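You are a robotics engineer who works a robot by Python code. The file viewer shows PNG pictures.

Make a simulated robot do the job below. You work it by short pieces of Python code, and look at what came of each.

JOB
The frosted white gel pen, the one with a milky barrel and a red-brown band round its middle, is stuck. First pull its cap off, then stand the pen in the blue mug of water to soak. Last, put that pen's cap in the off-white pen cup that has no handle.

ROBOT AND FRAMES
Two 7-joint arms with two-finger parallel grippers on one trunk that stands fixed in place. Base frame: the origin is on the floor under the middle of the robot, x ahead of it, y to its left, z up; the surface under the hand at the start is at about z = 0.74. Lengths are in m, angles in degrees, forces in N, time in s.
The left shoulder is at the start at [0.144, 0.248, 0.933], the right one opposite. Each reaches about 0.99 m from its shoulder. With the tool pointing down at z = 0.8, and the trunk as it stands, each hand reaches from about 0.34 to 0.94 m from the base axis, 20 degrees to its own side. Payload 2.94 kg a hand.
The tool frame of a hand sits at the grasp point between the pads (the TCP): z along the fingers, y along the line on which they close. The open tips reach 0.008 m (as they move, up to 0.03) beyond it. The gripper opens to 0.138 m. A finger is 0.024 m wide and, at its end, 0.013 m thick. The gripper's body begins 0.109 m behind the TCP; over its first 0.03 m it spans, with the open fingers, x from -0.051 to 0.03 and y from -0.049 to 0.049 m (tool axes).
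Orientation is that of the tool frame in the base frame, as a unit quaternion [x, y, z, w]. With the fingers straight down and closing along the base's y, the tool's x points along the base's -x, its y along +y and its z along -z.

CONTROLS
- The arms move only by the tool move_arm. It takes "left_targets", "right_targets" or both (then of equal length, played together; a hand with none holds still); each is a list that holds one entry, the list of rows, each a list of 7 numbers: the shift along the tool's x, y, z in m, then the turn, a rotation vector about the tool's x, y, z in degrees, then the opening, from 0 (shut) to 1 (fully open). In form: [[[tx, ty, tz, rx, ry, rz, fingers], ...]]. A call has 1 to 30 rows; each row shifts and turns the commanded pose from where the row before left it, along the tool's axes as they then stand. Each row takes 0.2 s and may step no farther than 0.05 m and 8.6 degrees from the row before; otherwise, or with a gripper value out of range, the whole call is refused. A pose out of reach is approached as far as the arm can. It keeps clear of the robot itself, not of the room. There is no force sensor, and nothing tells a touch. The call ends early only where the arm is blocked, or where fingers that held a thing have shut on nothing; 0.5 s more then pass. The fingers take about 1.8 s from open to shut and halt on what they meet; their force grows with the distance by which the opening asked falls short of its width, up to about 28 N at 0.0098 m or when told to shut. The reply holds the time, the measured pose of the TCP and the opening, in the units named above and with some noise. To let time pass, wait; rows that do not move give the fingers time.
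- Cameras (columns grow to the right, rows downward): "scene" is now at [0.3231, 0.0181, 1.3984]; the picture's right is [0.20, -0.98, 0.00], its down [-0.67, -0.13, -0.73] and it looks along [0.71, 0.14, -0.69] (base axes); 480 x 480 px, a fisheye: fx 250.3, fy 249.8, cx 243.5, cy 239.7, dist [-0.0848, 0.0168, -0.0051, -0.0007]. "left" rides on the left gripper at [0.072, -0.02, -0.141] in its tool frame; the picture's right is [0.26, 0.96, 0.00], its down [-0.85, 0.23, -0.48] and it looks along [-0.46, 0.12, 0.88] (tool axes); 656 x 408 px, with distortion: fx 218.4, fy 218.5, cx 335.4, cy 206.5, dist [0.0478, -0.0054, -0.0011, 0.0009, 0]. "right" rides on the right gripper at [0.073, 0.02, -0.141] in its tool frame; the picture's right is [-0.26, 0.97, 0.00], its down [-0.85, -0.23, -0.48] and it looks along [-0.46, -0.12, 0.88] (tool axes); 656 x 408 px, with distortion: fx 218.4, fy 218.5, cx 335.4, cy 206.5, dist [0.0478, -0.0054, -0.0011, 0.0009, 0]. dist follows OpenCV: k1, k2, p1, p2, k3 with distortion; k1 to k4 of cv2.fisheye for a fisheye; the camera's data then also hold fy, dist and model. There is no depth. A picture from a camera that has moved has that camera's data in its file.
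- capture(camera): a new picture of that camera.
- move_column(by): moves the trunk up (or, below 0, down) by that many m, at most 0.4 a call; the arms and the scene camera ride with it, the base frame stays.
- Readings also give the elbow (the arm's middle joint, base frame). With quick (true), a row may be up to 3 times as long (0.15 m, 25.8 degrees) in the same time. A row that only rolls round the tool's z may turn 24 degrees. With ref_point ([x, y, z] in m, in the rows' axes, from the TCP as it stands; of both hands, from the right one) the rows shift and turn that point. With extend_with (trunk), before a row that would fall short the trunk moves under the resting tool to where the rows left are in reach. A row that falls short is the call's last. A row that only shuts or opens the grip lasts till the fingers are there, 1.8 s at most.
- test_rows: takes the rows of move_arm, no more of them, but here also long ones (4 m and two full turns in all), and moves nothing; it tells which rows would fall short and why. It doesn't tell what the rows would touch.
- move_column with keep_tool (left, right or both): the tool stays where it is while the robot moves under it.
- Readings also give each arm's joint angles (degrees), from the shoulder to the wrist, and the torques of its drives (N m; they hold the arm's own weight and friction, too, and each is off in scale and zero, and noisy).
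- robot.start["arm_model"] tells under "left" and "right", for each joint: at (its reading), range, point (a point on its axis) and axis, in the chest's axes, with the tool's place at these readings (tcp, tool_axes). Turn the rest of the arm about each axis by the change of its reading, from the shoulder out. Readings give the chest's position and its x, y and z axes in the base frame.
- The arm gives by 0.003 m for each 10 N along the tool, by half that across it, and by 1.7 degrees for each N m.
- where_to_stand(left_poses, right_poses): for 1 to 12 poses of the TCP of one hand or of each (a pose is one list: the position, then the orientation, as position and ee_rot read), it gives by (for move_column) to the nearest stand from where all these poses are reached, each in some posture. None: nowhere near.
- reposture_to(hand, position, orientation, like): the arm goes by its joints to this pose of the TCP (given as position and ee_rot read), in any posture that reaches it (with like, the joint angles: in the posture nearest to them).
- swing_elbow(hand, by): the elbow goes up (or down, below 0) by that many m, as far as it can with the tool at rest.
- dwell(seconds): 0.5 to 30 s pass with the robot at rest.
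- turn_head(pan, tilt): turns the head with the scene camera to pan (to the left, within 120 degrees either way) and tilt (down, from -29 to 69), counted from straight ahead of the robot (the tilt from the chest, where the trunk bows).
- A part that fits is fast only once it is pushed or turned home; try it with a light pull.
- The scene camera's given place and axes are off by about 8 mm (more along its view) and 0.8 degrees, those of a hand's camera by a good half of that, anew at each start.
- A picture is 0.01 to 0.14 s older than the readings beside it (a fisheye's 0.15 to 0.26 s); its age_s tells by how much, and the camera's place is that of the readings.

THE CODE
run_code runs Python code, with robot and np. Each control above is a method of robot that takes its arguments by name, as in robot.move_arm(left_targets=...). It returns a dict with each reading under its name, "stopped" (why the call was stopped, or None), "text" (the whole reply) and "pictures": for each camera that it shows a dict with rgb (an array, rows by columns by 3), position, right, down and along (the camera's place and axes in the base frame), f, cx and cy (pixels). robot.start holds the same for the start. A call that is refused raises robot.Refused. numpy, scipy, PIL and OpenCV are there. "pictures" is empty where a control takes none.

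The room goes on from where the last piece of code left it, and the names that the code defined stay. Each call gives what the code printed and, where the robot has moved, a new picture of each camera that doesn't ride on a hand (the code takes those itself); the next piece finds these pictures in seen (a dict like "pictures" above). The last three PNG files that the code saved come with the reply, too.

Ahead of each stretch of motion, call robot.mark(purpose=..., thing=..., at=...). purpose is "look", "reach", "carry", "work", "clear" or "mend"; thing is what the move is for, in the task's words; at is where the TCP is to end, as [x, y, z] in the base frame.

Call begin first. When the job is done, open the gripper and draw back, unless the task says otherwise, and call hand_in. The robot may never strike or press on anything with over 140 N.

Request:
begin()

```text
The code runs in /workdir/runs/start0.
clock: 0.0
left_position: [0.4875, 0.5121, 1.1586]
left_ee_rot: [0.0, 1.0, 0.0, 0.0]
left_gripper_width: 0.1382
left_joint angles: [23.7, 146.4, 10.8, 71.4, 143.1, -115.2, 4.7]
left_joint torques: [8.86, 14.7, 6.53, -6.08, -1.0, -0.06, 0.03]
left_elbow: [0.1768, 0.4533, 1.2466]
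right_position: [0.5095, -0.0184, 1.1198]
right_ee_rot: [-0.001, 1.0, 0.0, -0.001]
right_gripper_width: 0.1381
right_joint angles: [146.6, 48.7, -75.0, 74.0, -53.2, 115.2, -112.4]
right_joint torques: [20.39, 5.62, 6.99, -7.31, 1.1, -0.18, 0.0]
right_elbow: [0.4331, -0.3162, 1.2143]
trunk travel left (down, up): [-0.111, 0.623]
chest position: [0.1165, -0.0002, 0.9406]
chest axes: [[0.9466, -0.0003, -0.3225], [0.0002, 1.0, -0.0003], [0.3225, 0.0002, 0.9466]]
head pan, tilt: [11.4, 43.2]
at 0 s; pictures: scene
```

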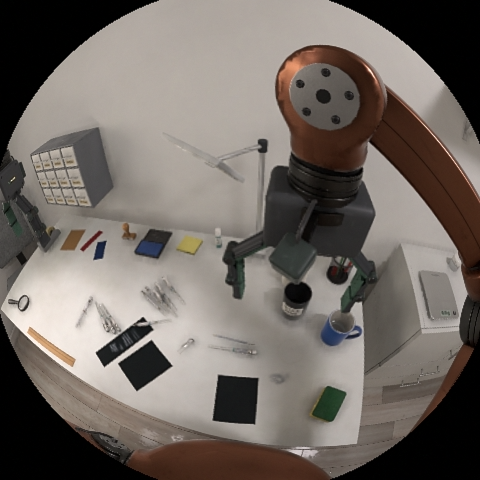

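```python
from PIL import Image
import cv2, json
print(robot.start.keys())
print(robot.start['arm_model'])
P={}
for c in ['scene','left','right']:
    r=robot.capture(camera=c)
    p=r['pictures'][c]; P[c]=p
    print(c,{k:v for k,v in p.items() if k!='rgb'})
    im=Image.fromarray(p['rgb']); im.resize((im.width*2,im.height*2),Image.LANCZOS).save(f'{c}0.png')
```

```text
dict_keys(['stopped', 'text', 'clock', 'left_position', 'left_ee_rot', 'left_gripper_width', 'left_joint angles', 'left_joint torques', 'left_elbow', 'right_position', 'right_ee_rot', 'right_gripper_width', 'right_joint angles', 'right_joint torques', 'right_elbow', 'trunk travel left (down, up)', 'chest position', 'chest axes', 'head pan, tilt', 'pictures', 'arm_model'])
{'left': {'at': [23.67, 146.37, 10.84, 71.45, 143.14, -115.17, 4.73], 'range': [[-66.0, 170.0], [-23.0, 147.0], [-147.0, 147.0], [2.0, 144.0], [-164.0, 164.0], [-115.0, 115.0], [-172.0, 172.0]], 'point': [[0.0195, 0.1747, 0.0001], [0.0283, 0.2481, 0.0019], [-0.0002, 0.3121, 0.0897], [-0.0401, 0.4527, 0.3095], [0.023, 0.4643, 0.405], [0.1964, 0.5121, 0.5698], [0.2141, 0.5122, 0.5177]], 'axis': [[0.0002, -0.9553, -0.2958], [0.9157, -0.1187, 0.3839], [0.254, -0.5694, -0.7819], [0.478, 0.7767, -0.4103], [-0.7163, 0.0743, -0.6938], [-0.0774, -0.9966, -0.0268], [-0.323, -0.0003, 0.9464]], 'slides': [False, False, False, False, False, False, False], 'tcp': [0.2794, 0.5122, 0.3265], 'tool_axes': [[-0.9464, -0.0005, -0.323], [-0.0006, 1.0, 0.0002], [0.323, 0.0003, -0.9464]]}, 'right': {'at': [146.57, 48.69, -75.05, 73.96, -53.16, 115.16, -112.43], 'range': [[-66.0, 170.0], [-23.0, 147.0], [-147.0, 147.0], [2.0, 144.0], [-164.0, 164.0], [-115.0, 115.0], [-172.0, 172.0]], 'point': [[0.0196, -0.1752, 0.0], [0.0316, -0.2373, 0.0383], [0.0843, -0.2697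, 0.132], [0.2093, -0.3153, 0.36], [0.244, -0.2399, 0.4397], [0.2313, -0.0184, 0.5411], [0.249, -0.0183, 0.489]], 'axis': [[0.0, -0.9554, 0.2953], [0.8348, -0.1626, -0.5259], [0.4693, -0.289, 0.8344], [-0.8808, -0.0863, 0.4656], [0.1898, 0.8365, 0.5141], [-0.8753, 0.3813, -0.2974], [0.3219, 0.0006, -0.9468]], 'slides': [False, False, False, False, False, False, False], 'tcp': [0.314, -0.0182, 0.2978], 'tool_axes': [[-0.9468, -0.0002, -0.3219], [-0.0004, 1.0, 0.0005], [0.3219, 0.0006, -0.9468]]}}
scene {'position': array([0.3231, 0.0181, 1.3984]), 'right': array([ 1.968e-01, -9.804e-01,  2.000e-04]), 'down': array([-0.6716, -0.1349, -0.7285]), 'along': array([ 0.7143,  0.1433, -0.685 ]), 'f': 250.3, 'cx': 243.5, 'cy': 239.7, 'fy': 249.8, 'dist': array([-0.0848,  0.0168, -0.0051, -0.0007]), 'model': 'fisheye', 'age_s': 0.184}
left {'position': array([0.4143, 0.4932, 1.2984]), 'right': array([-2.626e-01,  9.649e-01,  9.000e-04]), 'down': array([0.849 , 0.2306, 0.4755]), 'along': array([ 0.4586,  0.1257, -0.8797]), 'f': 218.4, 'cx': 335.4, 'cy': 206.5, 'fy': 218.5, 'dist': array([ 0.0478, -0.0054, -0.0011,  0.0009,  0.    ]), 'model': 'radial', 'age_s': 0.095}
right {'position': array([0.4375, 0.0018, 1.2629]), 'right': array([2.607e-01, 9.655e-01, 7.000e-04]), 'down': array([ 0.8493, -0.2296,  0.4753]), 'along': array([ 0.459 , -0.1233, -0.8798]), 'f': 218.4, 'cx': 335.4, 'cy': 206.5, 'fy': 218.5, 'dist': array([ 0.0478, -0.0054, -0.0011,  0.0009,  0.    ]), 'model': 'radial', 'age_s': 0.073}
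at 0 s; pictures: scene0.png, left0.png, right0.png
```

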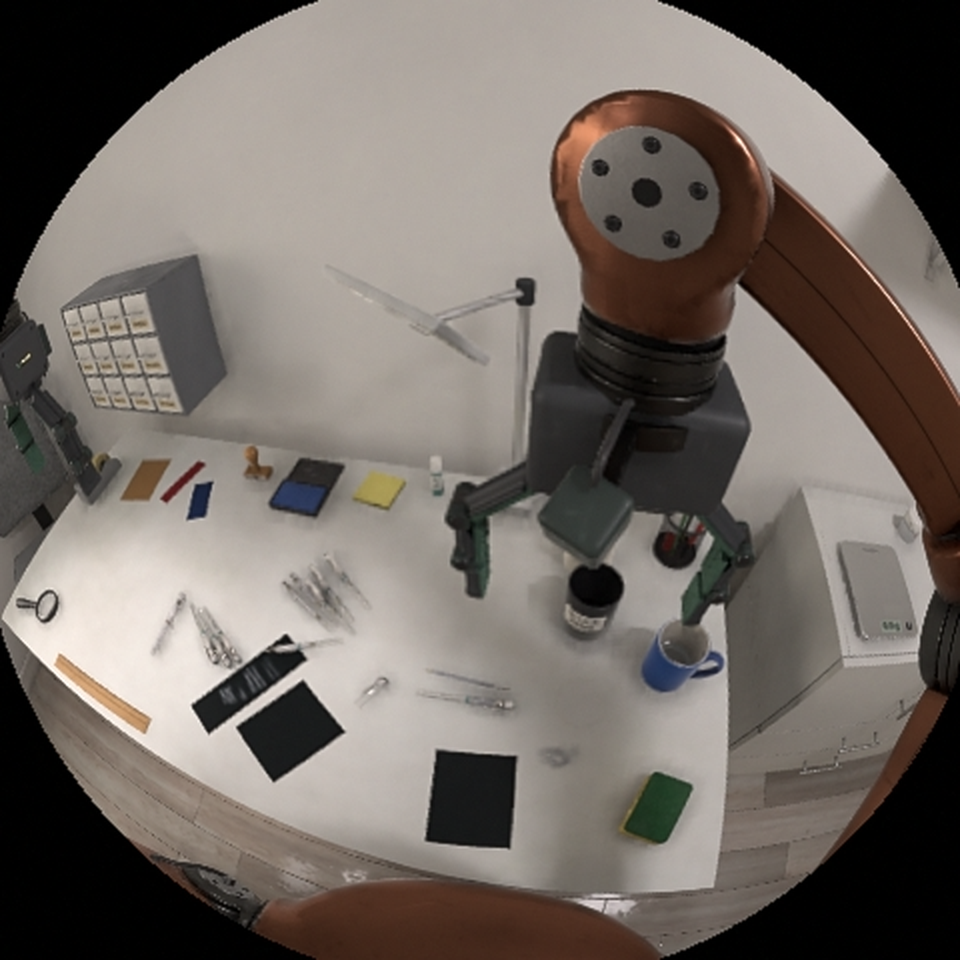

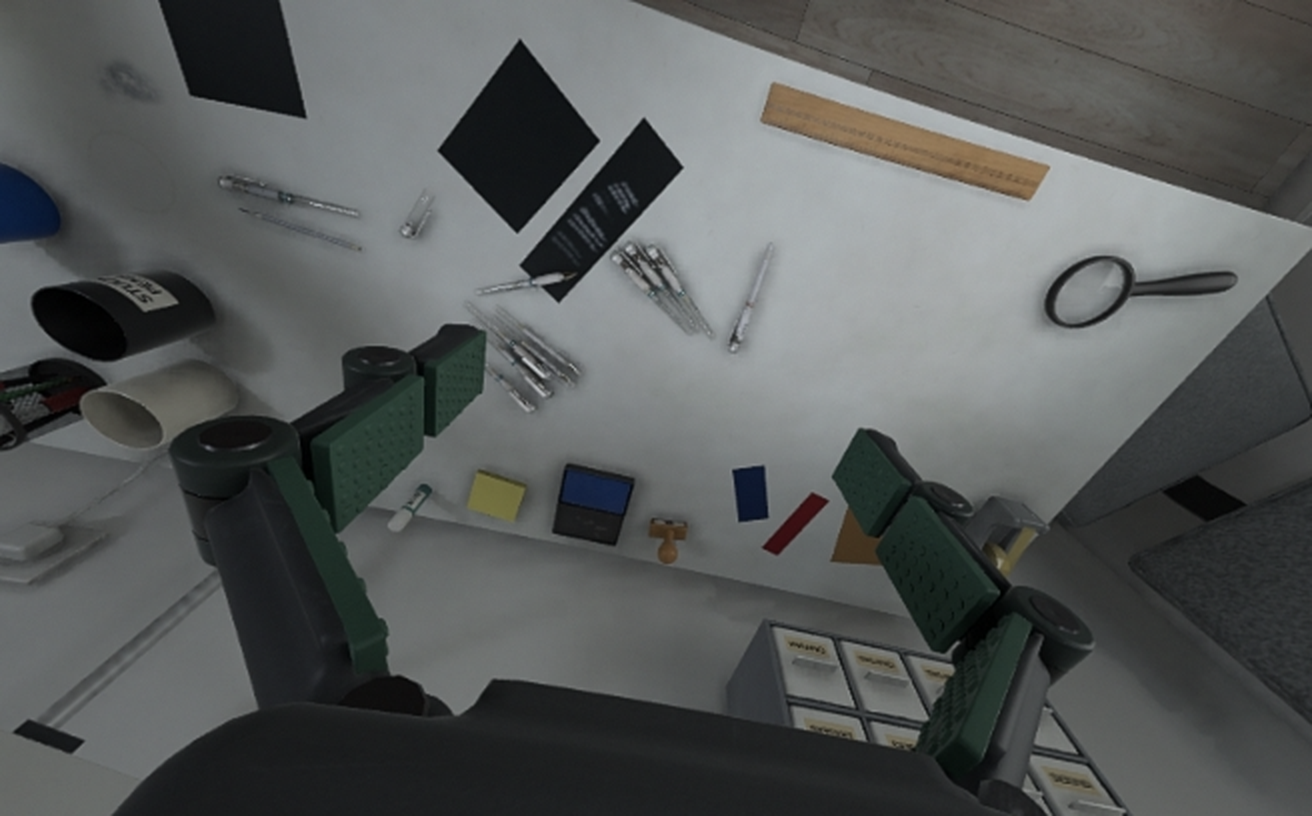

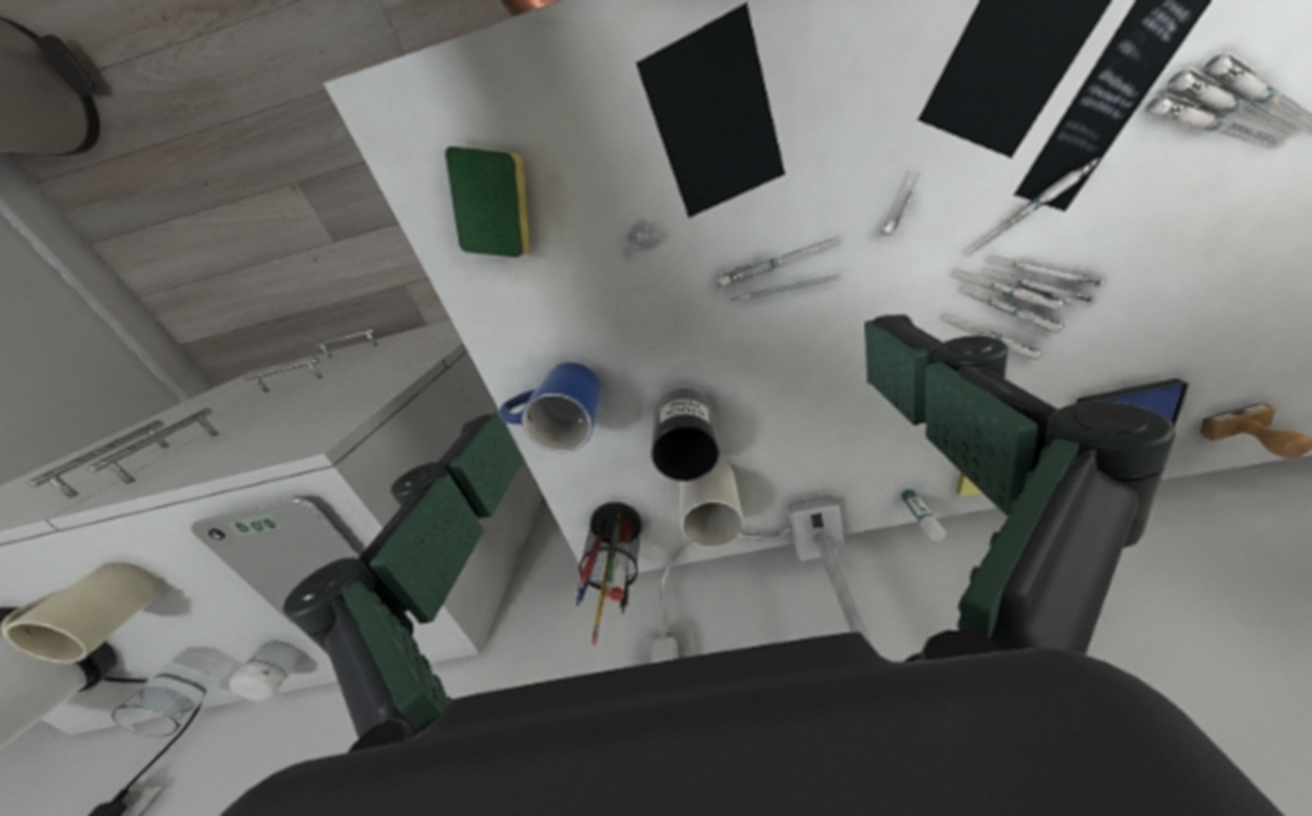

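```python
from scipy.spatial.transform import Rotation as R
def cap(c,n=6):
    ims=[]
    for i in range(n):
        p=robot.capture(camera=c)['pictures'][c]; ims.append(p['rgb'].astype(float))
    p=dict(p); p['rgb']=np.mean(ims,0); return p
def crop(p,x0,y0,x1,y1,s,name,gain=1.0,gamma=1.0):
    a=np.clip(255*((p['rgb'][y0:y1,x0:x1]*gain)/255.)**gamma,0,255).astype(np.uint8)
    im=Image.fromarray(a); im=im.resize((int(im.width*s),int(im.height*s)),Image.BICUBIC); im.save(name)
def KD(p):
    return np.array([[p['f'],0,p['cx']],[0,p['fy'],p['cy']],[0,0,1.]]),np.array(p['dist'],float)
def ray(p,u,v):
    K,D=KD(p); pt=np.array([[[u,v]]],float)
    if p['model']=='fisheye': n=cv2.fisheye.undistortPoints(pt,K,D)[0,0]
    else: n=cv2.undistortPointsIter(pt,K,D,None,None,(3,100,1e-9))[0,0]
    d=n[0]*p['right']+n[1]*p['down']+p['along']; return d/np.linalg.norm(d)
def onz(p,u,v,z):
    d=ray(p,u,v); return p['position']+d*(z-p['position'][2])/d[2]
def proj(p,X):
    K,D=KD(p); X=np.atleast_2d(np.array(X,float))-p['position']
    M=np.array([p['right'],p['down'],p['along']]); c=(X@M.T).reshape(-1,1,3)
    if p['model']=='fisheye': o=cv2.fisheye.projectPoints(c,np.zeros(3),np.zeros(3),K,D)[0]
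    else: o=cv2.projectPoints(c,np.zeros(3),np.zeros(3),K,D)[0]
    return o.reshape(-1,2)
def tri(obs):
    A=np.zeros((3,3));b=np.zeros(3)
    for p,u,v in obs:
        d=ray(p,u,v);M=np.eye(3)-np.outer(d,d);A+=M;b+=M@p['position']
    X=np.linalg.solve(A,b)
    return X,[float(np.linalg.norm(np.cross(X-p['position'],ray(p,u,v)))) for p,u,v in obs]
np.set_printoptions(precision=4,suppress=True)
L0=cap('left',8);R0=cap('right',8);S0=cap('scene',8)
crop(L0,220,100,400,220,7,'a.png',1.5)
crop(R0,420,0,656,200,5,'b.png',1.2)
crop(S0,60,260,270,380,6,'c.png')
print(robot.capture(camera='scene')['text'])
```

```text
taken
at 0 s; pictures: a.png, b.png, c.png
```

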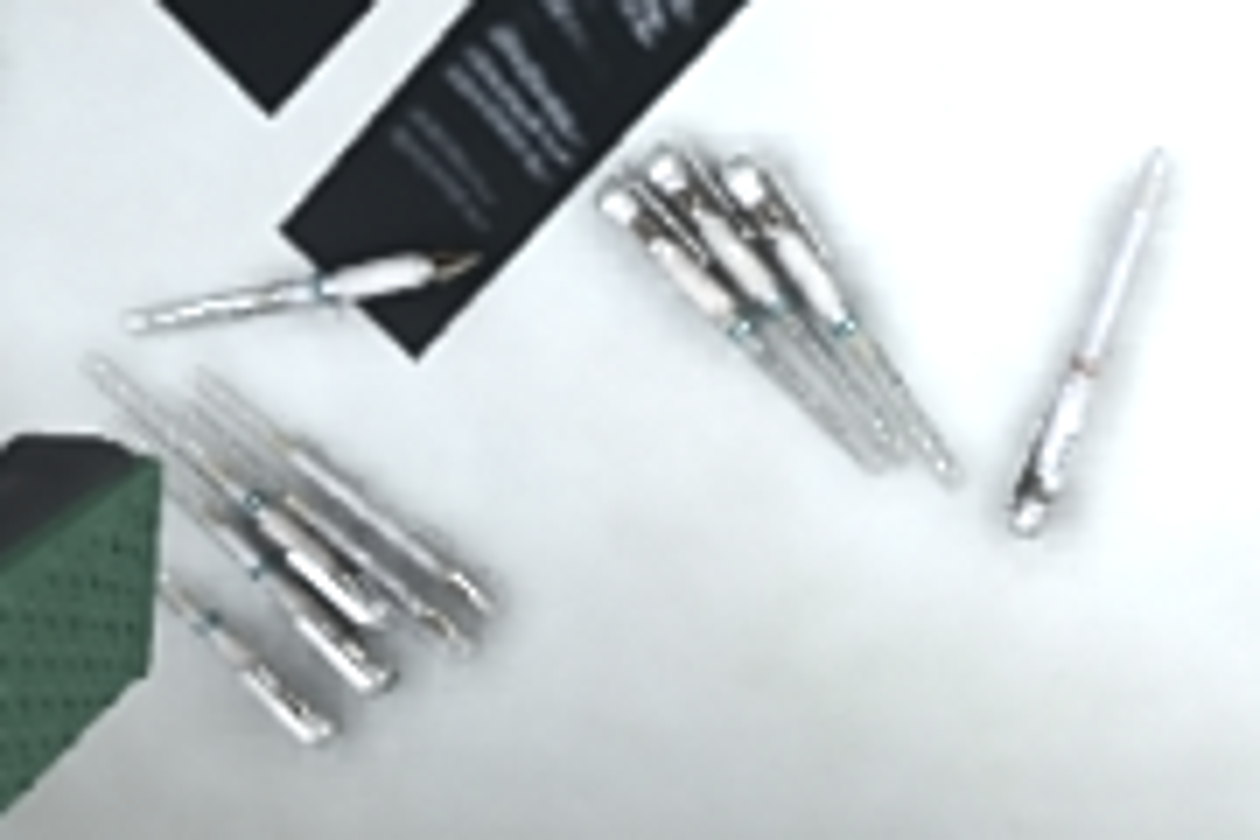

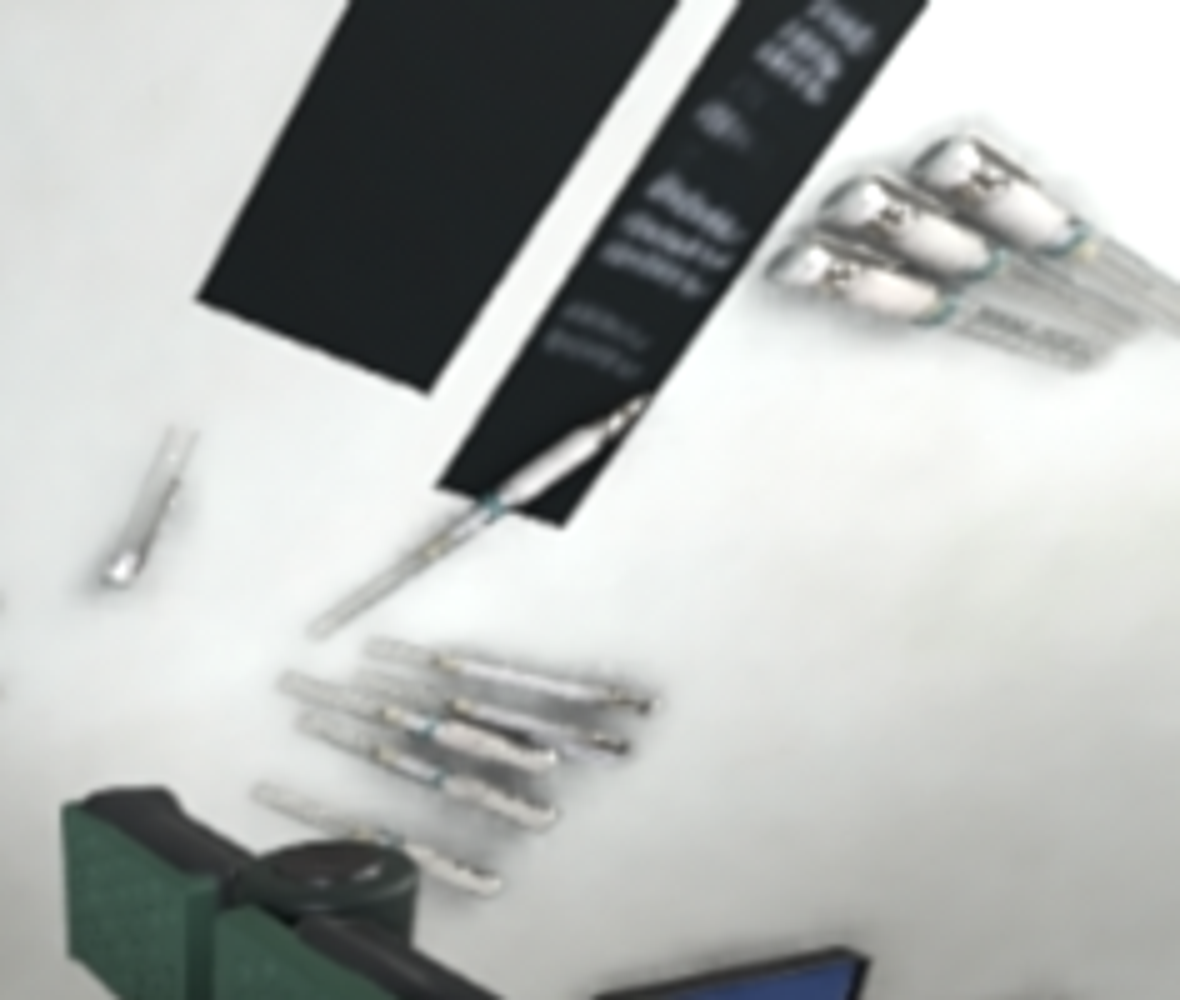

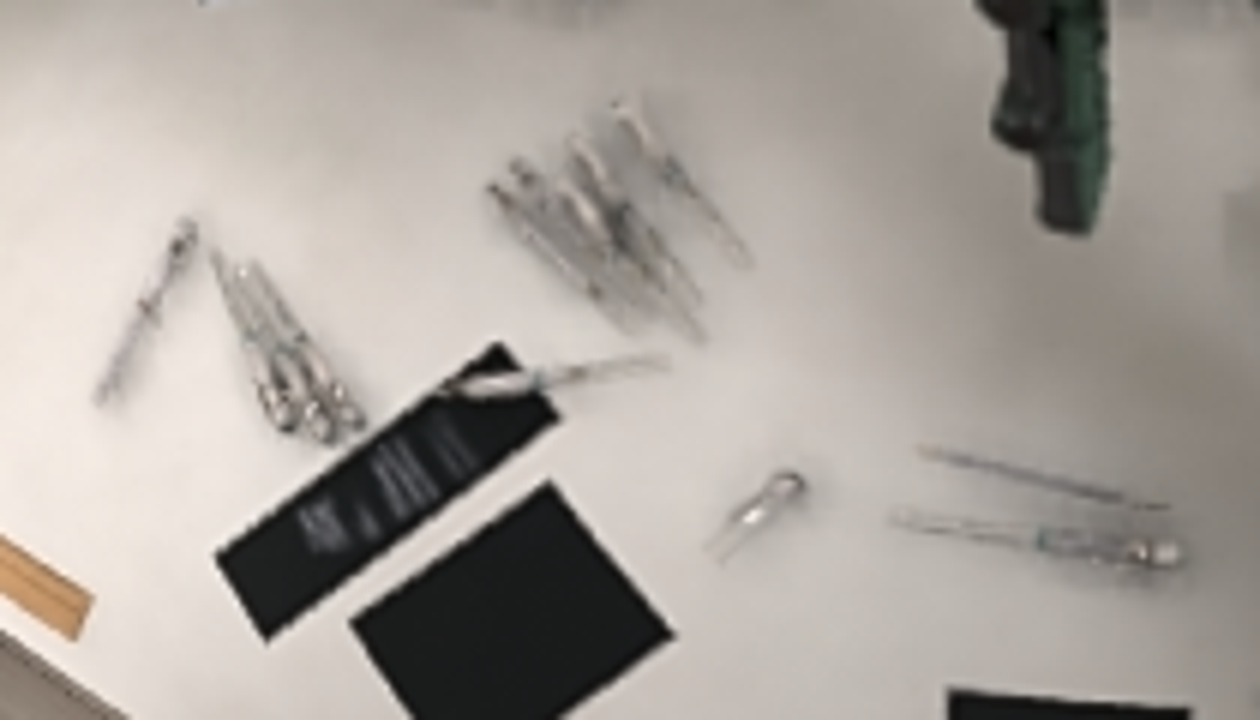

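```python
def c2(x0,y0,s,u,v): return (x0+(u+.5)/s-.5,y0+(v+.5)/s-.5)
# correspondences: card corners
pts={
 'strip_a':[(L0,*c2(220,100,7,279,231)),(R0,*c2(420,0,5,436,487)),(S0,*c2(60,260,6,563,418))],
 'strip_b':[(L0,*c2(220,100,7,416,360)),(R0,*c2(420,0,5,563,527)),(S0,*c2(60,260,6,499,341))],
 'card':[(L0,*c2(220,100,7,272,118)),(R0,*c2(420,0,5,196,298)),(S0,*c2(60,260,6,676,635))],
 'captop':[(L0,*c2(220,100,7,1022,533)),(S0,*c2(60,260,6,190,221))],
 'band':[(L0,*c2(220,100,7,1085,366)),(S0,*c2(60,260,6,148,310))],
 'tail':[(L0,*c2(220,100,7,1160,150)),(S0,*c2(60,260,6,101,403))],
}
for k,o in pts.items():
    print(k,tri(o),[onz(*x,0.74) for x in o])
    if len(o)==3: print('  LR',tri(o[:2]))
crop(L0,340,110,410,190,14,'a.png',1.25)
crop(R0,230,160,450,330,6,'b.png',1.3)
crop(L0,0,60,160,250,6,'c.png',1.8)
```

```text
strip_a (array([0.5582, 0.3407, 0.7439]), [0.002523481158564157, 0.005518774819145062, 0.007631082358145494]) [array([0.5567, 0.3408, 0.74  ]), array([0.5538, 0.3401, 0.74  ]), array([0.5677, 0.3449, 0.74  ])]
  LR (array([0.5554, 0.3407, 0.7396]), [0.00145588672211295, 0.0014558867221130172])
strip_b (array([0.5893, 0.3924, 0.7441]), [0.0021976711756305323, 0.006207933794817844, 0.008017172207679266]) [array([0.5884, 0.3925, 0.74  ]), array([0.5845, 0.3913, 0.74  ]), array([0.5996, 0.398 , 0.74  ])]
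  LR (array([0.5867, 0.3924, 0.7391]), [0.0018982959933752843, 0.0018982959933751468])
card (array([0.5008, 0.2969, 0.6307]), [0.04128781608211709, 0.037594502916949775, 0.00954489775584407]) [array([0.5209, 0.3351, 0.74  ]), array([0.4587, 0.2451, 0.74  ]), array([0.4727, 0.2488, 0.74  ])]
  LR (array([0.5009, 0.301 , 0.6412]), [0.039022590354455156, 0.03902259035445503])
captop (array([0.5923, 0.6221, 0.7577]), [0.004610788463847036, 0.0046107884638468336]) [array([0.5932, 0.6267, 0.74  ]), array([0.6048, 0.6393, 0.74  ])]
band (array([0.529 , 0.6247, 0.7501]), [0.0044671709166428895, 0.004467170916643051]) [array([0.5266, 0.6278, 0.74  ]), array([0.5369, 0.634 , 0.74  ])]
tail (array([0.4571, 0.6221, 0.7535]), [0.006731252019383567, 0.0067312520193835304]) [array([0.4515, 0.6268, 0.74  ]), array([0.4667, 0.6334, 0.74  ])]
at 0 s; pictures: a.png, b.png, c.png
```

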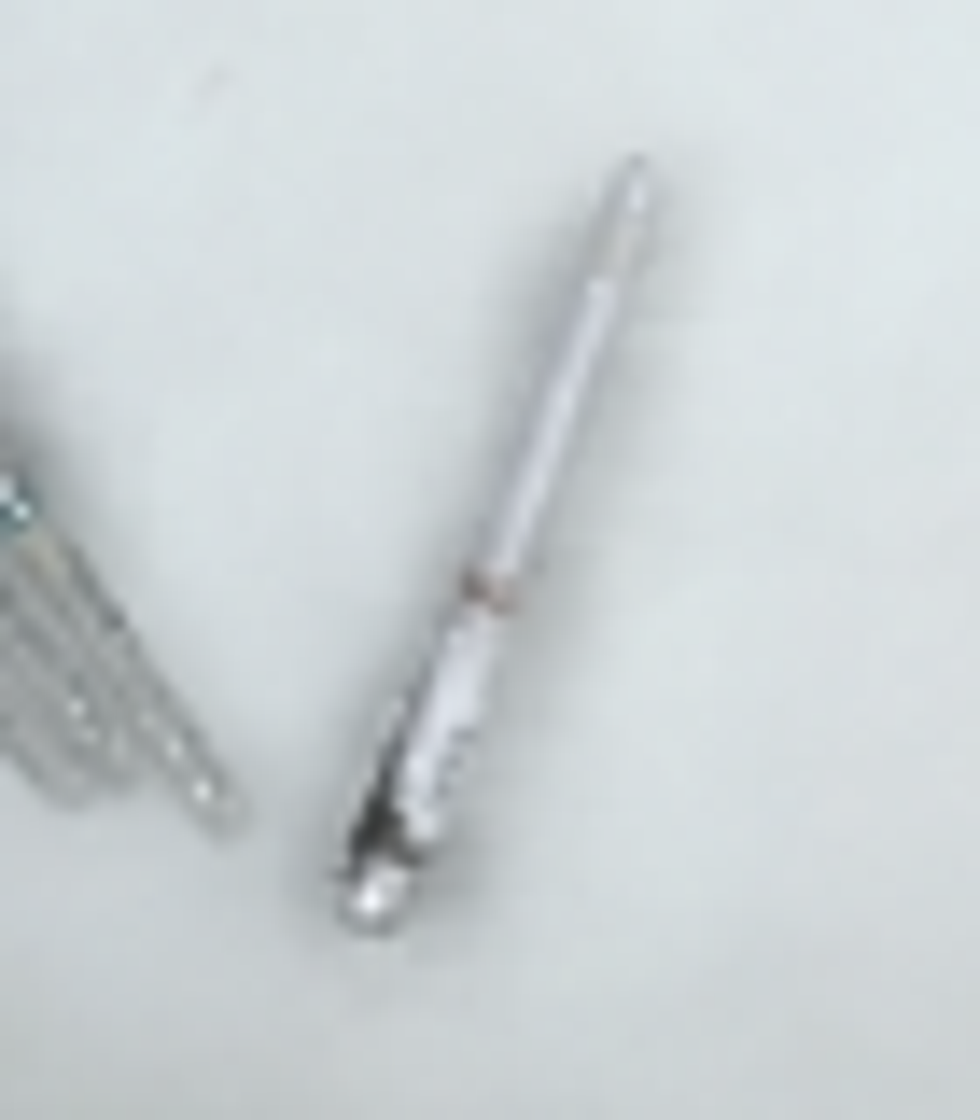

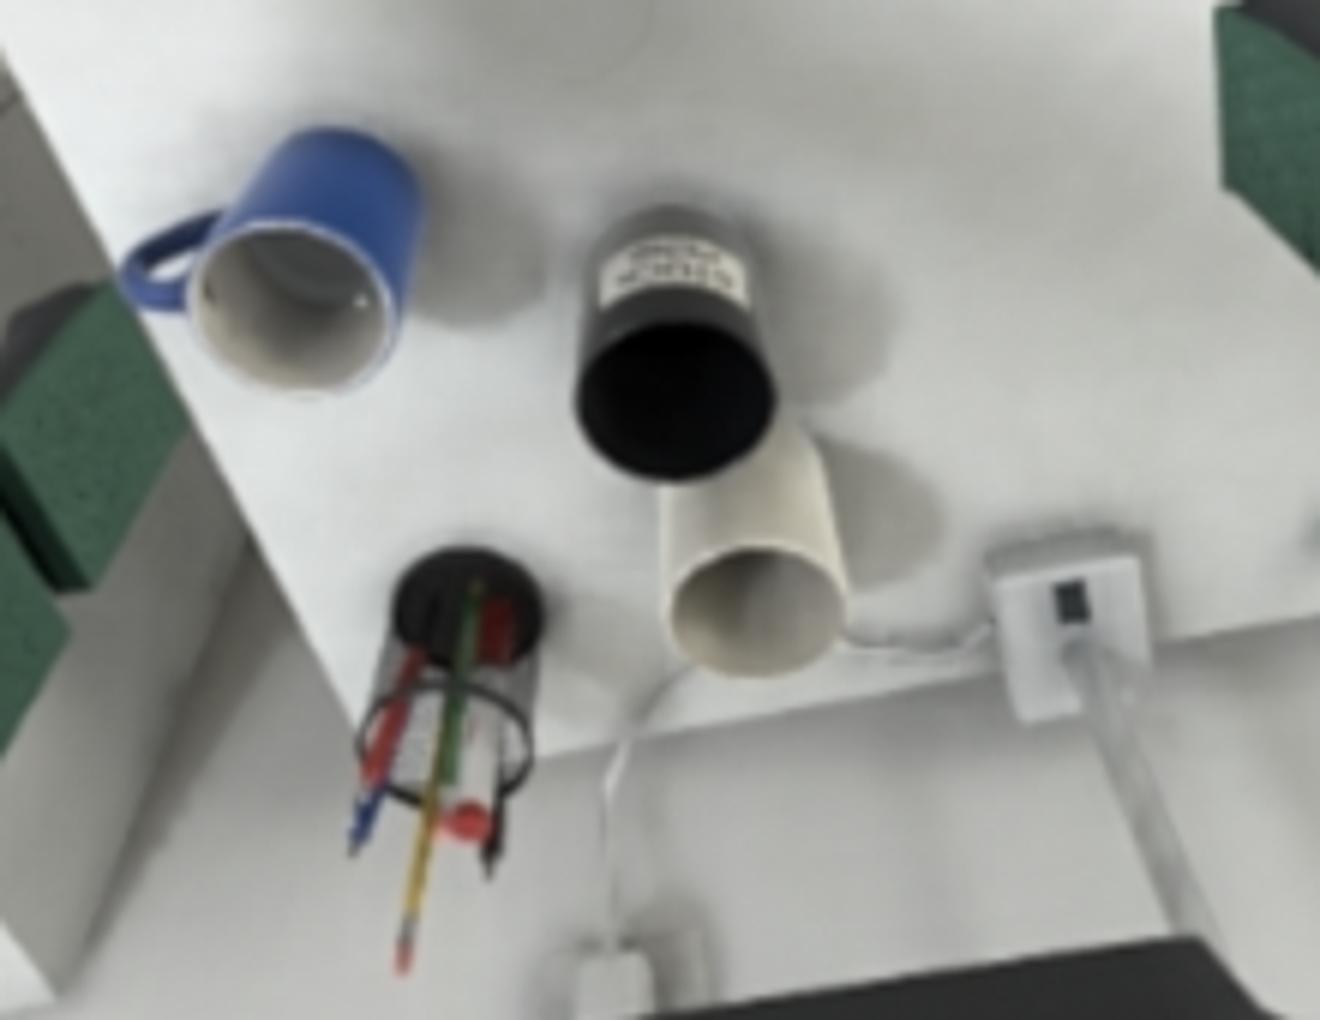

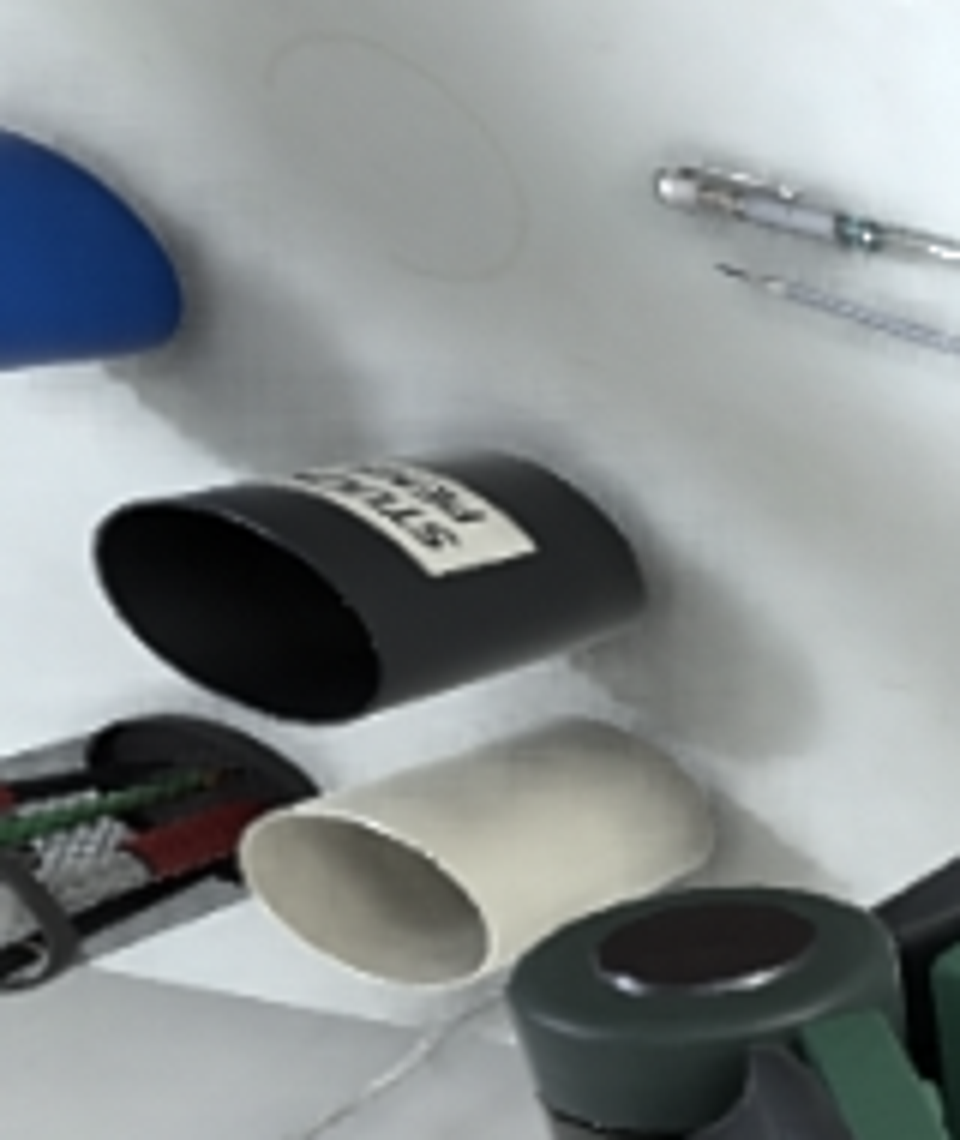

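```python
from scipy.optimize import least_squares
def fitrim(obs,x0):
    def f(x):
        return [np.linalg.norm(onz(p,u,v,x[2])[:2]-x[:2])-x[3] for p,u,v in obs]
    s=least_squares(f,x0); return s.x,np.abs(s.fun).max()
cup=[(R0,*c2(230,160,6,*q)) for q in [(760,544),(668,610),(760,677),(847,607),(692,563),(825,562),(826,654),(695,657)]]+[(L0,*c2(0,60,6,*q)) for q in [(242,855),(320,809),(420,852),(490,940),(420,987),(320,950)]]
print('cup',fitrim(cup,[.8,0,.85,.035]))
blk=[(R0,*c2(230,160,6,*q)) for q in [(678,320),(576,400),(678,481),(776,400)]]+[(L0,*c2(0,60,6,*q)) for q in [(95,550),(170,499),(300,555),(383,680),(320,722),(180,665)]]
print('blk',fitrim(blk,[.7,0,.85,.035]))
crop(S0,270,230,380,360,8,'a.png')
crop(R0,0,230,200,408,6,'b.png',1.2)
crop(S0,380,220,480,350,8,'c.png')
for z in (.82,.83,.835,.84,.85):
    q=np.array([onz(R0,*c2(230,160,6,*q),z) for q in [(280,220),(190,295),(300,395),(397,320)]]); print(z,q.mean(0),np.linalg.norm(q[1]-q[3]))
print('mug base',[onz(R0,*c2(230,160,6,*q),.74) for q in [(280,145),(335,127),(400,155),(423,205)]])
print('lamp',tri([(S0,526/2,291/2),(L0,48/2,736/2)]),onz(R0,818/2,530/2,.76))
```

```text
cup (array([ 0.8306, -0.0492,  0.8345,  0.0381]), np.float64(0.0018608187386981792))
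blk (array([ 0.7181, -0.0572,  0.8324,  0.0384]), np.float64(0.0019093203119339014))
0.82 [ 0.6457 -0.1916  0.82  ] 0.0791076544703269
0.83 [ 0.641  -0.1872  0.83  ] 0.07732152544638635
0.835 [ 0.6386 -0.1851  0.835 ] 0.07642846093441606
0.84 [ 0.6363 -0.1829  0.84  ] 0.07553539642244582
0.85 [ 0.6316 -0.1785  0.85  ] 0.07374926739850528
mug base [array([ 0.6067, -0.2008,  0.74  ]), array([ 0.605 , -0.1752,  0.74  ]), array([ 0.6242, -0.153 ,  0.74  ]), array([ 0.6492, -0.1514,  0.74  ])]
lamp (array([0.9809, 0.0959, 1.1071]), [0.031478818157213165, 0.03147881815721303]) [0.9527 0.094  0.76  ]
at 0 s; pictures: a.png, b.png, c.png
```

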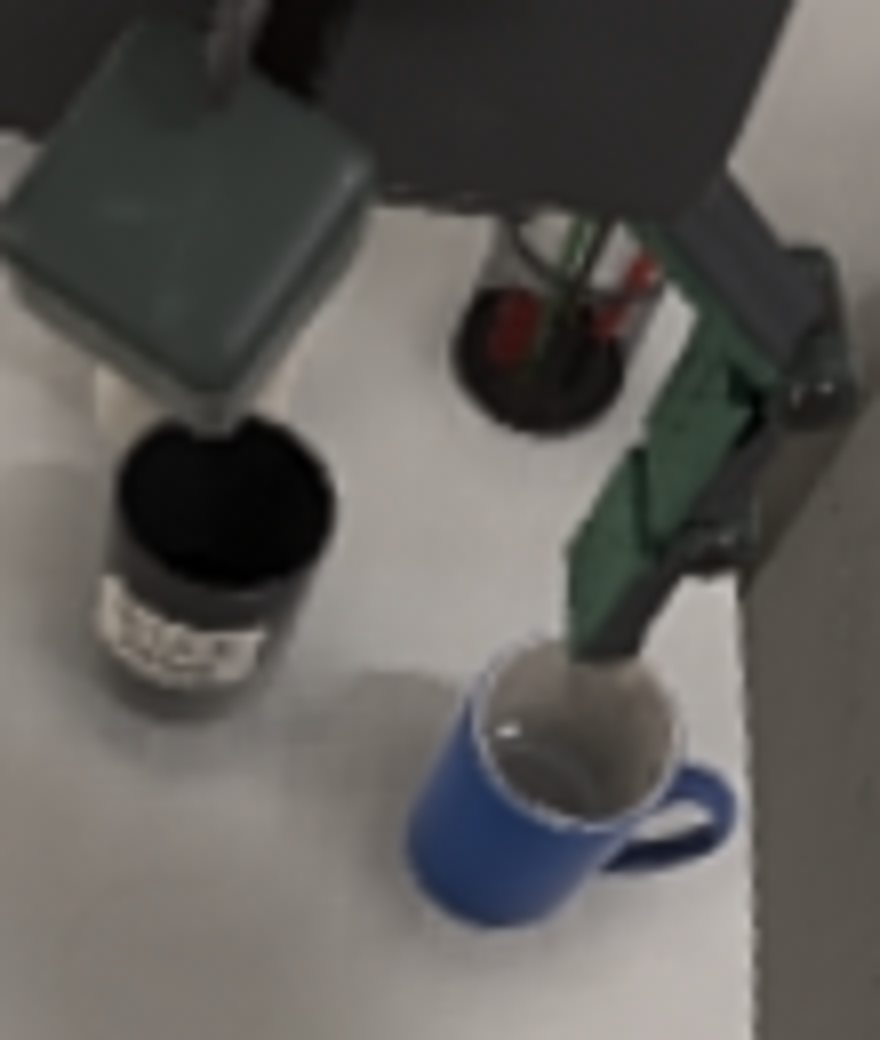

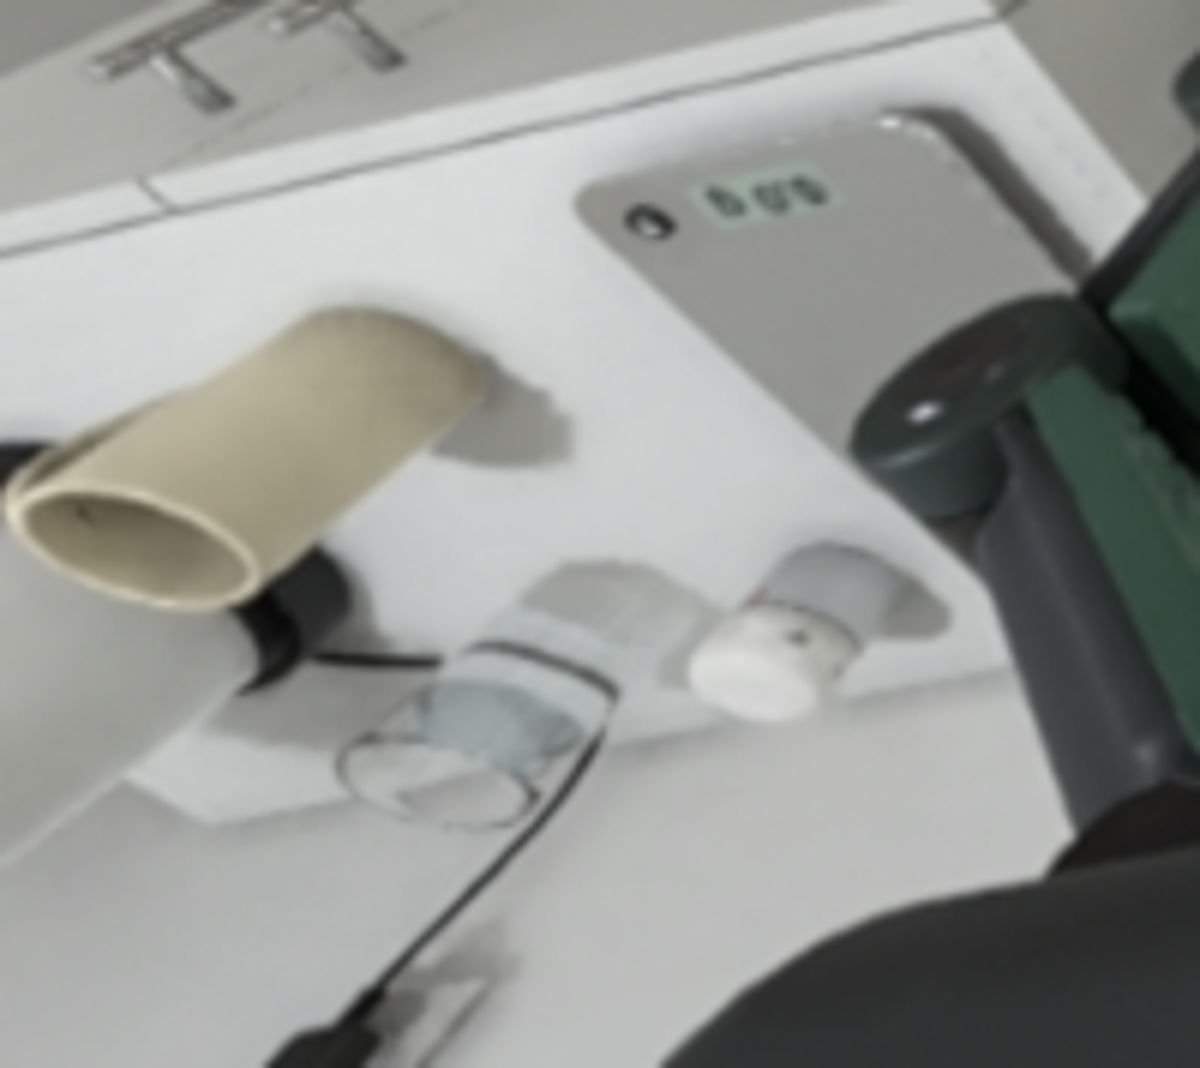

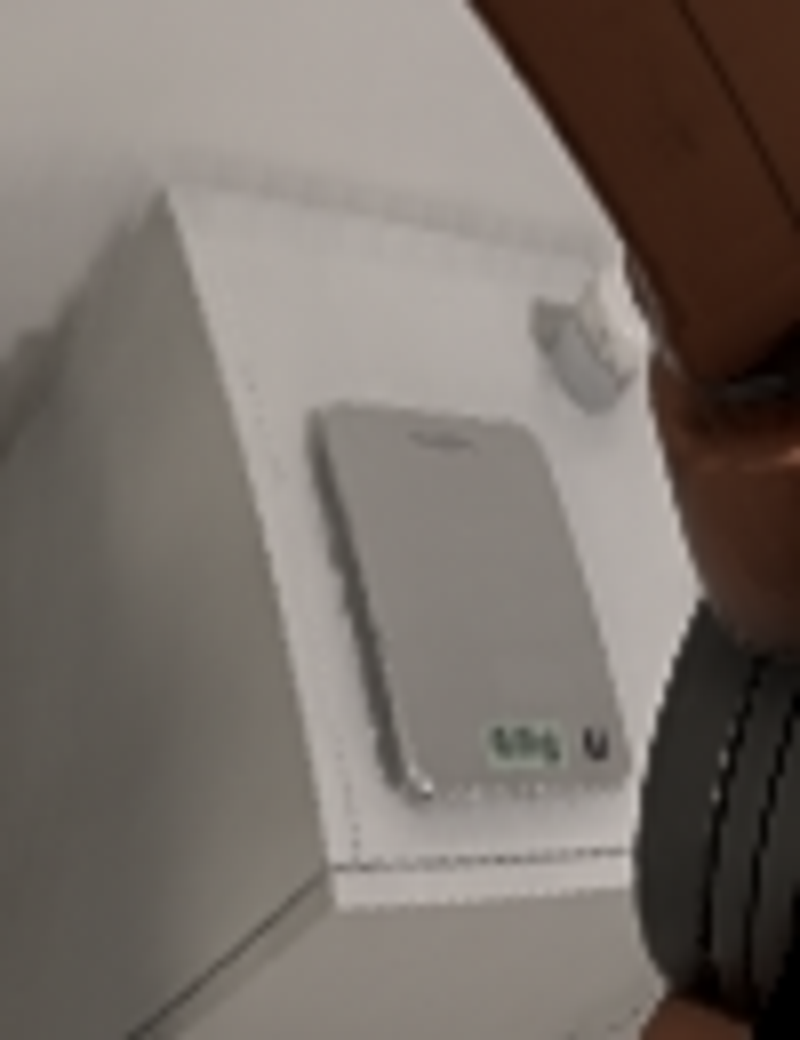

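```python
from PIL import ImageDraw
def ortho(p,x0,x1,y0,y1,z,res,name,gain=1.2,grid=0.02):
    xs=np.arange(x1,x0,-res); ys=np.arange(y1,y0,-res)
    G=np.stack(list(np.meshgrid(xs,ys,indexing='ij'))+[np.full((len(xs),len(ys)),z)],-1)
    uv=proj(p,G.reshape(-1,3)).reshape(len(xs),len(ys),2).astype(np.float32)
    a=cv2.remap(p['rgb'].astype(np.float32),uv[...,0],uv[...,1],cv2.INTER_CUBIC)
    im=Image.fromarray(np.clip(a*gain,0,255).astype(np.uint8)); d=ImageDraw.Draw(im,'RGBA')
    for x in np.arange(np.ceil(x0/grid)*grid,x1,grid):
        r=(x1-x)/res; d.line([(0,r),(im.width,r)],fill=(0,120,255,60)); d.text((2,r),f'{x:.2f}',fill=(255,0,0))
    for y in np.arange(np.ceil(y0/grid)*grid,y1,grid):
        c=(y1-y)/res; d.line([(c,0),(c,im.height)],fill=(0,120,255,60)); d.text((c+2,2),f'{y:.2f}',fill=(255,0,0))
    im.save(name)
ortho(L0,.42,.64,.48,.70,.745,.00025,'a.png')
crop(S0,150,110,290,270,6,'b.png')
mug=[(R0,*c2(230,160,6,*q)) for q in [(280,220),(188,295),(300,397),(399,320),(365,252),(215,245)]]+[(S0,*c2(270,230,8,*q)) for q in [(473,715),(580,828),(686,735),(505,790),(660,795),(510,650)]]
print('mug',fitrim(mug,[.64,-.18,.83,.04]))
AM=robot.start['arm_model']
def chest(r): return np.array(r['chest position']),np.array(r['chest axes']).T
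def fk(side,q,r=None,full=False):
    m=AM[side]; cp,cR=chest(r or robot.start)
    Rm=np.eye(3);t=np.zeros(3);pts=[]
    for i in range(7):
        a=np.array(m['axis'][i]);a/=np.linalg.norm(a);p=np.array(m['point'][i])
        pts.append(cp+cR@(Rm@p+t))
        Ri=R.from_rotvec(a*np.radians(q[i]-m['at'][i])).as_matrix()
        t=Rm@(p-Ri@p)+t;Rm=Rm@Ri
    pos=cp+cR@(Rm@np.array(m['tcp'])+t);Rt=cR@Rm@np.array(m['tool_axes']).T
    return (pos,Rt,np.array(pts)) if full else (pos,Rt)
for s in('left','right'): print(fk(s,robot.start[s+'_joint angles'],full=True))
for nm,uv in dict(top=(263,145),mid=(217,162),tip=(164,133),end=(244,180)).items():
    print(nm,[onz(S0,*uv,z) for z in (1.05,1.1,1.15,1.2,1.25)])
```

```text
mug (array([ 0.6068, -0.155 ,  0.9097,  0.0327]), np.float64(0.0044135239861875925))
(array([0.4861, 0.5123, 1.1598]), array([[-1.    , -0.001 ,  0.0009],
       [-0.001 ,  1.    ,  0.0009],
       [-0.0009,  0.001 , -1.    ]]), array([[0.135 , 0.1745, 0.9344],
       [0.144 , 0.2479, 0.9332],
       [0.1453, 0.3119, 1.0255],
       [0.1783, 0.4524, 1.2465],
       [0.2688, 0.4641, 1.3166],
       [0.4859, 0.5121, 1.4169],
       [0.4859, 0.5122, 1.3619]]))
(array([ 0.5095, -0.0186,  1.1215]), array([[-1.0001, -0.0003,  0.0005],
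       [-0.0002,  1.    , -0.0003],
       [-0.0005, -0.0003, -1.0001]]), array([[ 0.135 , -0.1754,  0.9343],
       [ 0.1587, -0.2375,  0.9667],
       [ 0.2388, -0.2699,  1.0385],
       [ 0.4305, -0.3155,  1.2141],
       [ 0.4889, -0.2401,  1.2784],
       [ 0.5093, -0.0185,  1.3785],
       [ 0.5094, -0.0185,  1.3235]]))
top [array([1.2188, 0.122 , 1.05  ]), array([1.0902, 0.1071, 1.1   ]), array([0.9617, 0.0922, 1.15  ]), array([0.8331, 0.0773, 1.2   ]), array([0.7046, 0.0624, 1.25  ])]
mid [array([1.0325, 0.2485, 1.05  ]), array([0.9307, 0.2155, 1.1   ]), array([0.8289, 0.1824, 1.15  ]), array([0.7271, 0.1493, 1.2   ]), array([0.6253, 0.1163, 1.25  ])]
tip [array([1.3459, 0.6127, 1.05  ]), array([1.1991, 0.5273, 1.1   ]), array([1.0523, 0.442 , 1.15  ]), array([0.9055, 0.3567, 1.2   ]), array([0.7588, 0.2714, 1.25  ])]
end [array([0.9277, 0.138 , 1.05  ]), array([0.8409, 0.1208, 1.1   ]), array([0.7542, 0.1036, 1.15  ]), array([0.6674, 0.0864, 1.2   ]), array([0.5806, 0.0692, 1.25  ])]
at 0 s; pictures: a.png, b.png
```

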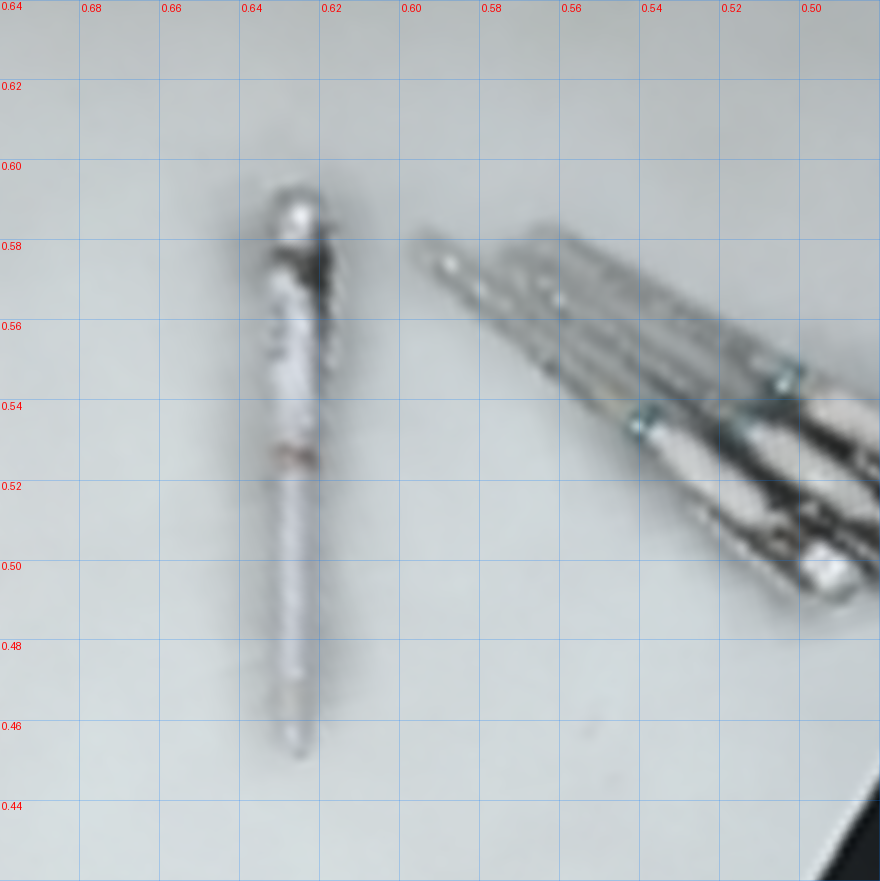

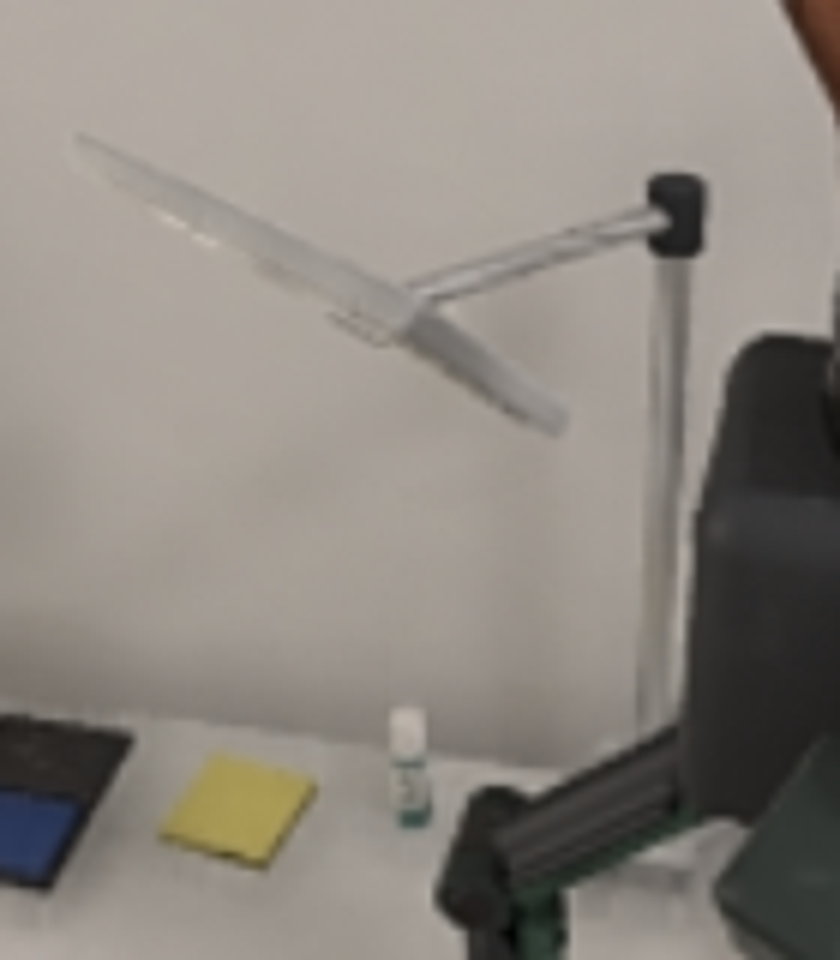

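```python
from scipy.spatial.transform import Slerp
def U(v): v=np.array(v,float); return v/np.linalg.norm(v)
def frame(z,x):
    z=U(z);x=np.array(x,float);x=U(x-z*(x@z));return R.from_matrix(np.array([x,np.cross(z,x),z]).T)
def pose(r,s): return np.array(r[s+'_position']),R.from_quat(r[s+'_ee_rot'])
def torows(p0,R0_,poses):
    rows=[]
    for p,Rr,g in poses:
        rows.append([*R0_.inv().apply(np.array(p)-p0),*np.degrees((R0_.inv()*Rr).as_rotvec()),g]);p0=np.array(p);R0_=Rr
    return [[float(x) for x in r] for r in rows]
DOWN=R.from_quat([0,1,0,0])
CMD={s:[*pose(robot.start,s),1.0] for s in('left','right')}
sd=lambda a:np.sin(np.radians(a)); cd=lambda a:np.cos(np.radians(a))
def plan(t=45,hd=-70,G=(0.55,0.17,0.90),hm=-40,tm=25):
    h=np.array([cd(hd),sd(hd),0]);Z=np.array([0,0,1.])
    a=h*cd(t)+Z*sd(t); RL=frame(h*sd(t)-Z*cd(t),-a); G=np.array(G)
    RR=frame(-a,-RL.apply([0,1,0]))
    h2=np.array([cd(hm),sd(hm),0]); RM=frame(h2*cd(tm)-Z*sd(tm),Z)
    pm=np.array([.64,-.187,.87])
    pl=G-RL.apply([0,0,.025])
    out={}
    for sg in(1,-1):
        Rmid=frame(RL.apply([0,0,1])+RM.apply([0,0,1]),RL.apply([0,sg,0]))
        out[sg]=[((.472,.626,.86),DOWN,.3),((.472,.626,.771),DOWN,.3),((.472,.626,.85),DOWN,.3),(pl,RL,.3),(pl-a*.03,RL,.3),((pl+pm)/2+Z*.08,Rmid,.3),(pm+Z*.11,RM,.3),(pm,RM,.3)]
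    RC=frame([.3,0,-1],[-1,0,0]);p0=CMD['right'][0]
    Rt=[(p0,DOWN,.3)]*3+[(G+a*.2,RR,.3),(G+a*.12,RR,.3),((.75,-.05,1.05),RC,.3),((.8,-.05,1.0),RC,.3),((.81,-.05,.85),RC,.3)]
    return out,Rt
for hd in(-90,-70):
  o,Rt=plan(hd=hd)
  for sg in(1,-1): print(hd,sg,robot.test_rows(left_targets=[torows(*CMD['left'][:2],o[sg])])['text'])
  print('R',robot.test_rows(right_targets=[torows(*CMD['right'][:2],Rt)]))
```

```text
-90 1 left hand would fall short: row 7, 8 (row 7: the arm would meet the other arm; short by 0.145 m and 48.0 degrees; another posture of the arm reaches the last pose; with extend_with the robot looks for a place from which the rows are in reach)
-90 -1 left hand would fall short: row 7, 8 (row 7: the arm would meet the other arm; short by 0.109 m and 68.0 degrees; another posture of the arm reaches the last pose; with extend_with the robot looks for a place from which the rows are in reach)
R {'stopped': None, 'text': 'every row is in reach', 'every row is in reach': '', 'pictures': {}}
-70 1 left hand would fall short: row 7, 8 (row 7: the arm would meet the other arm; short by 0.149 m and 58.0 degrees; another posture of the arm reaches the last pose; with extend_with the robot looks for a place from which the rows are in reach)
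-70 -1 left hand would fall short: row 7, 8 (row 7: the arm would meet the other arm; short by 0.128 m and 71.0 degrees; another posture of the arm reaches the last pose; with extend_with the robot looks for a place from which the rows are in reach)
R {'stopped': None, 'text': 'every row is in reach', 'every row is in reach': '', 'pictures': {}}
at 0 s; pictures: scene
```

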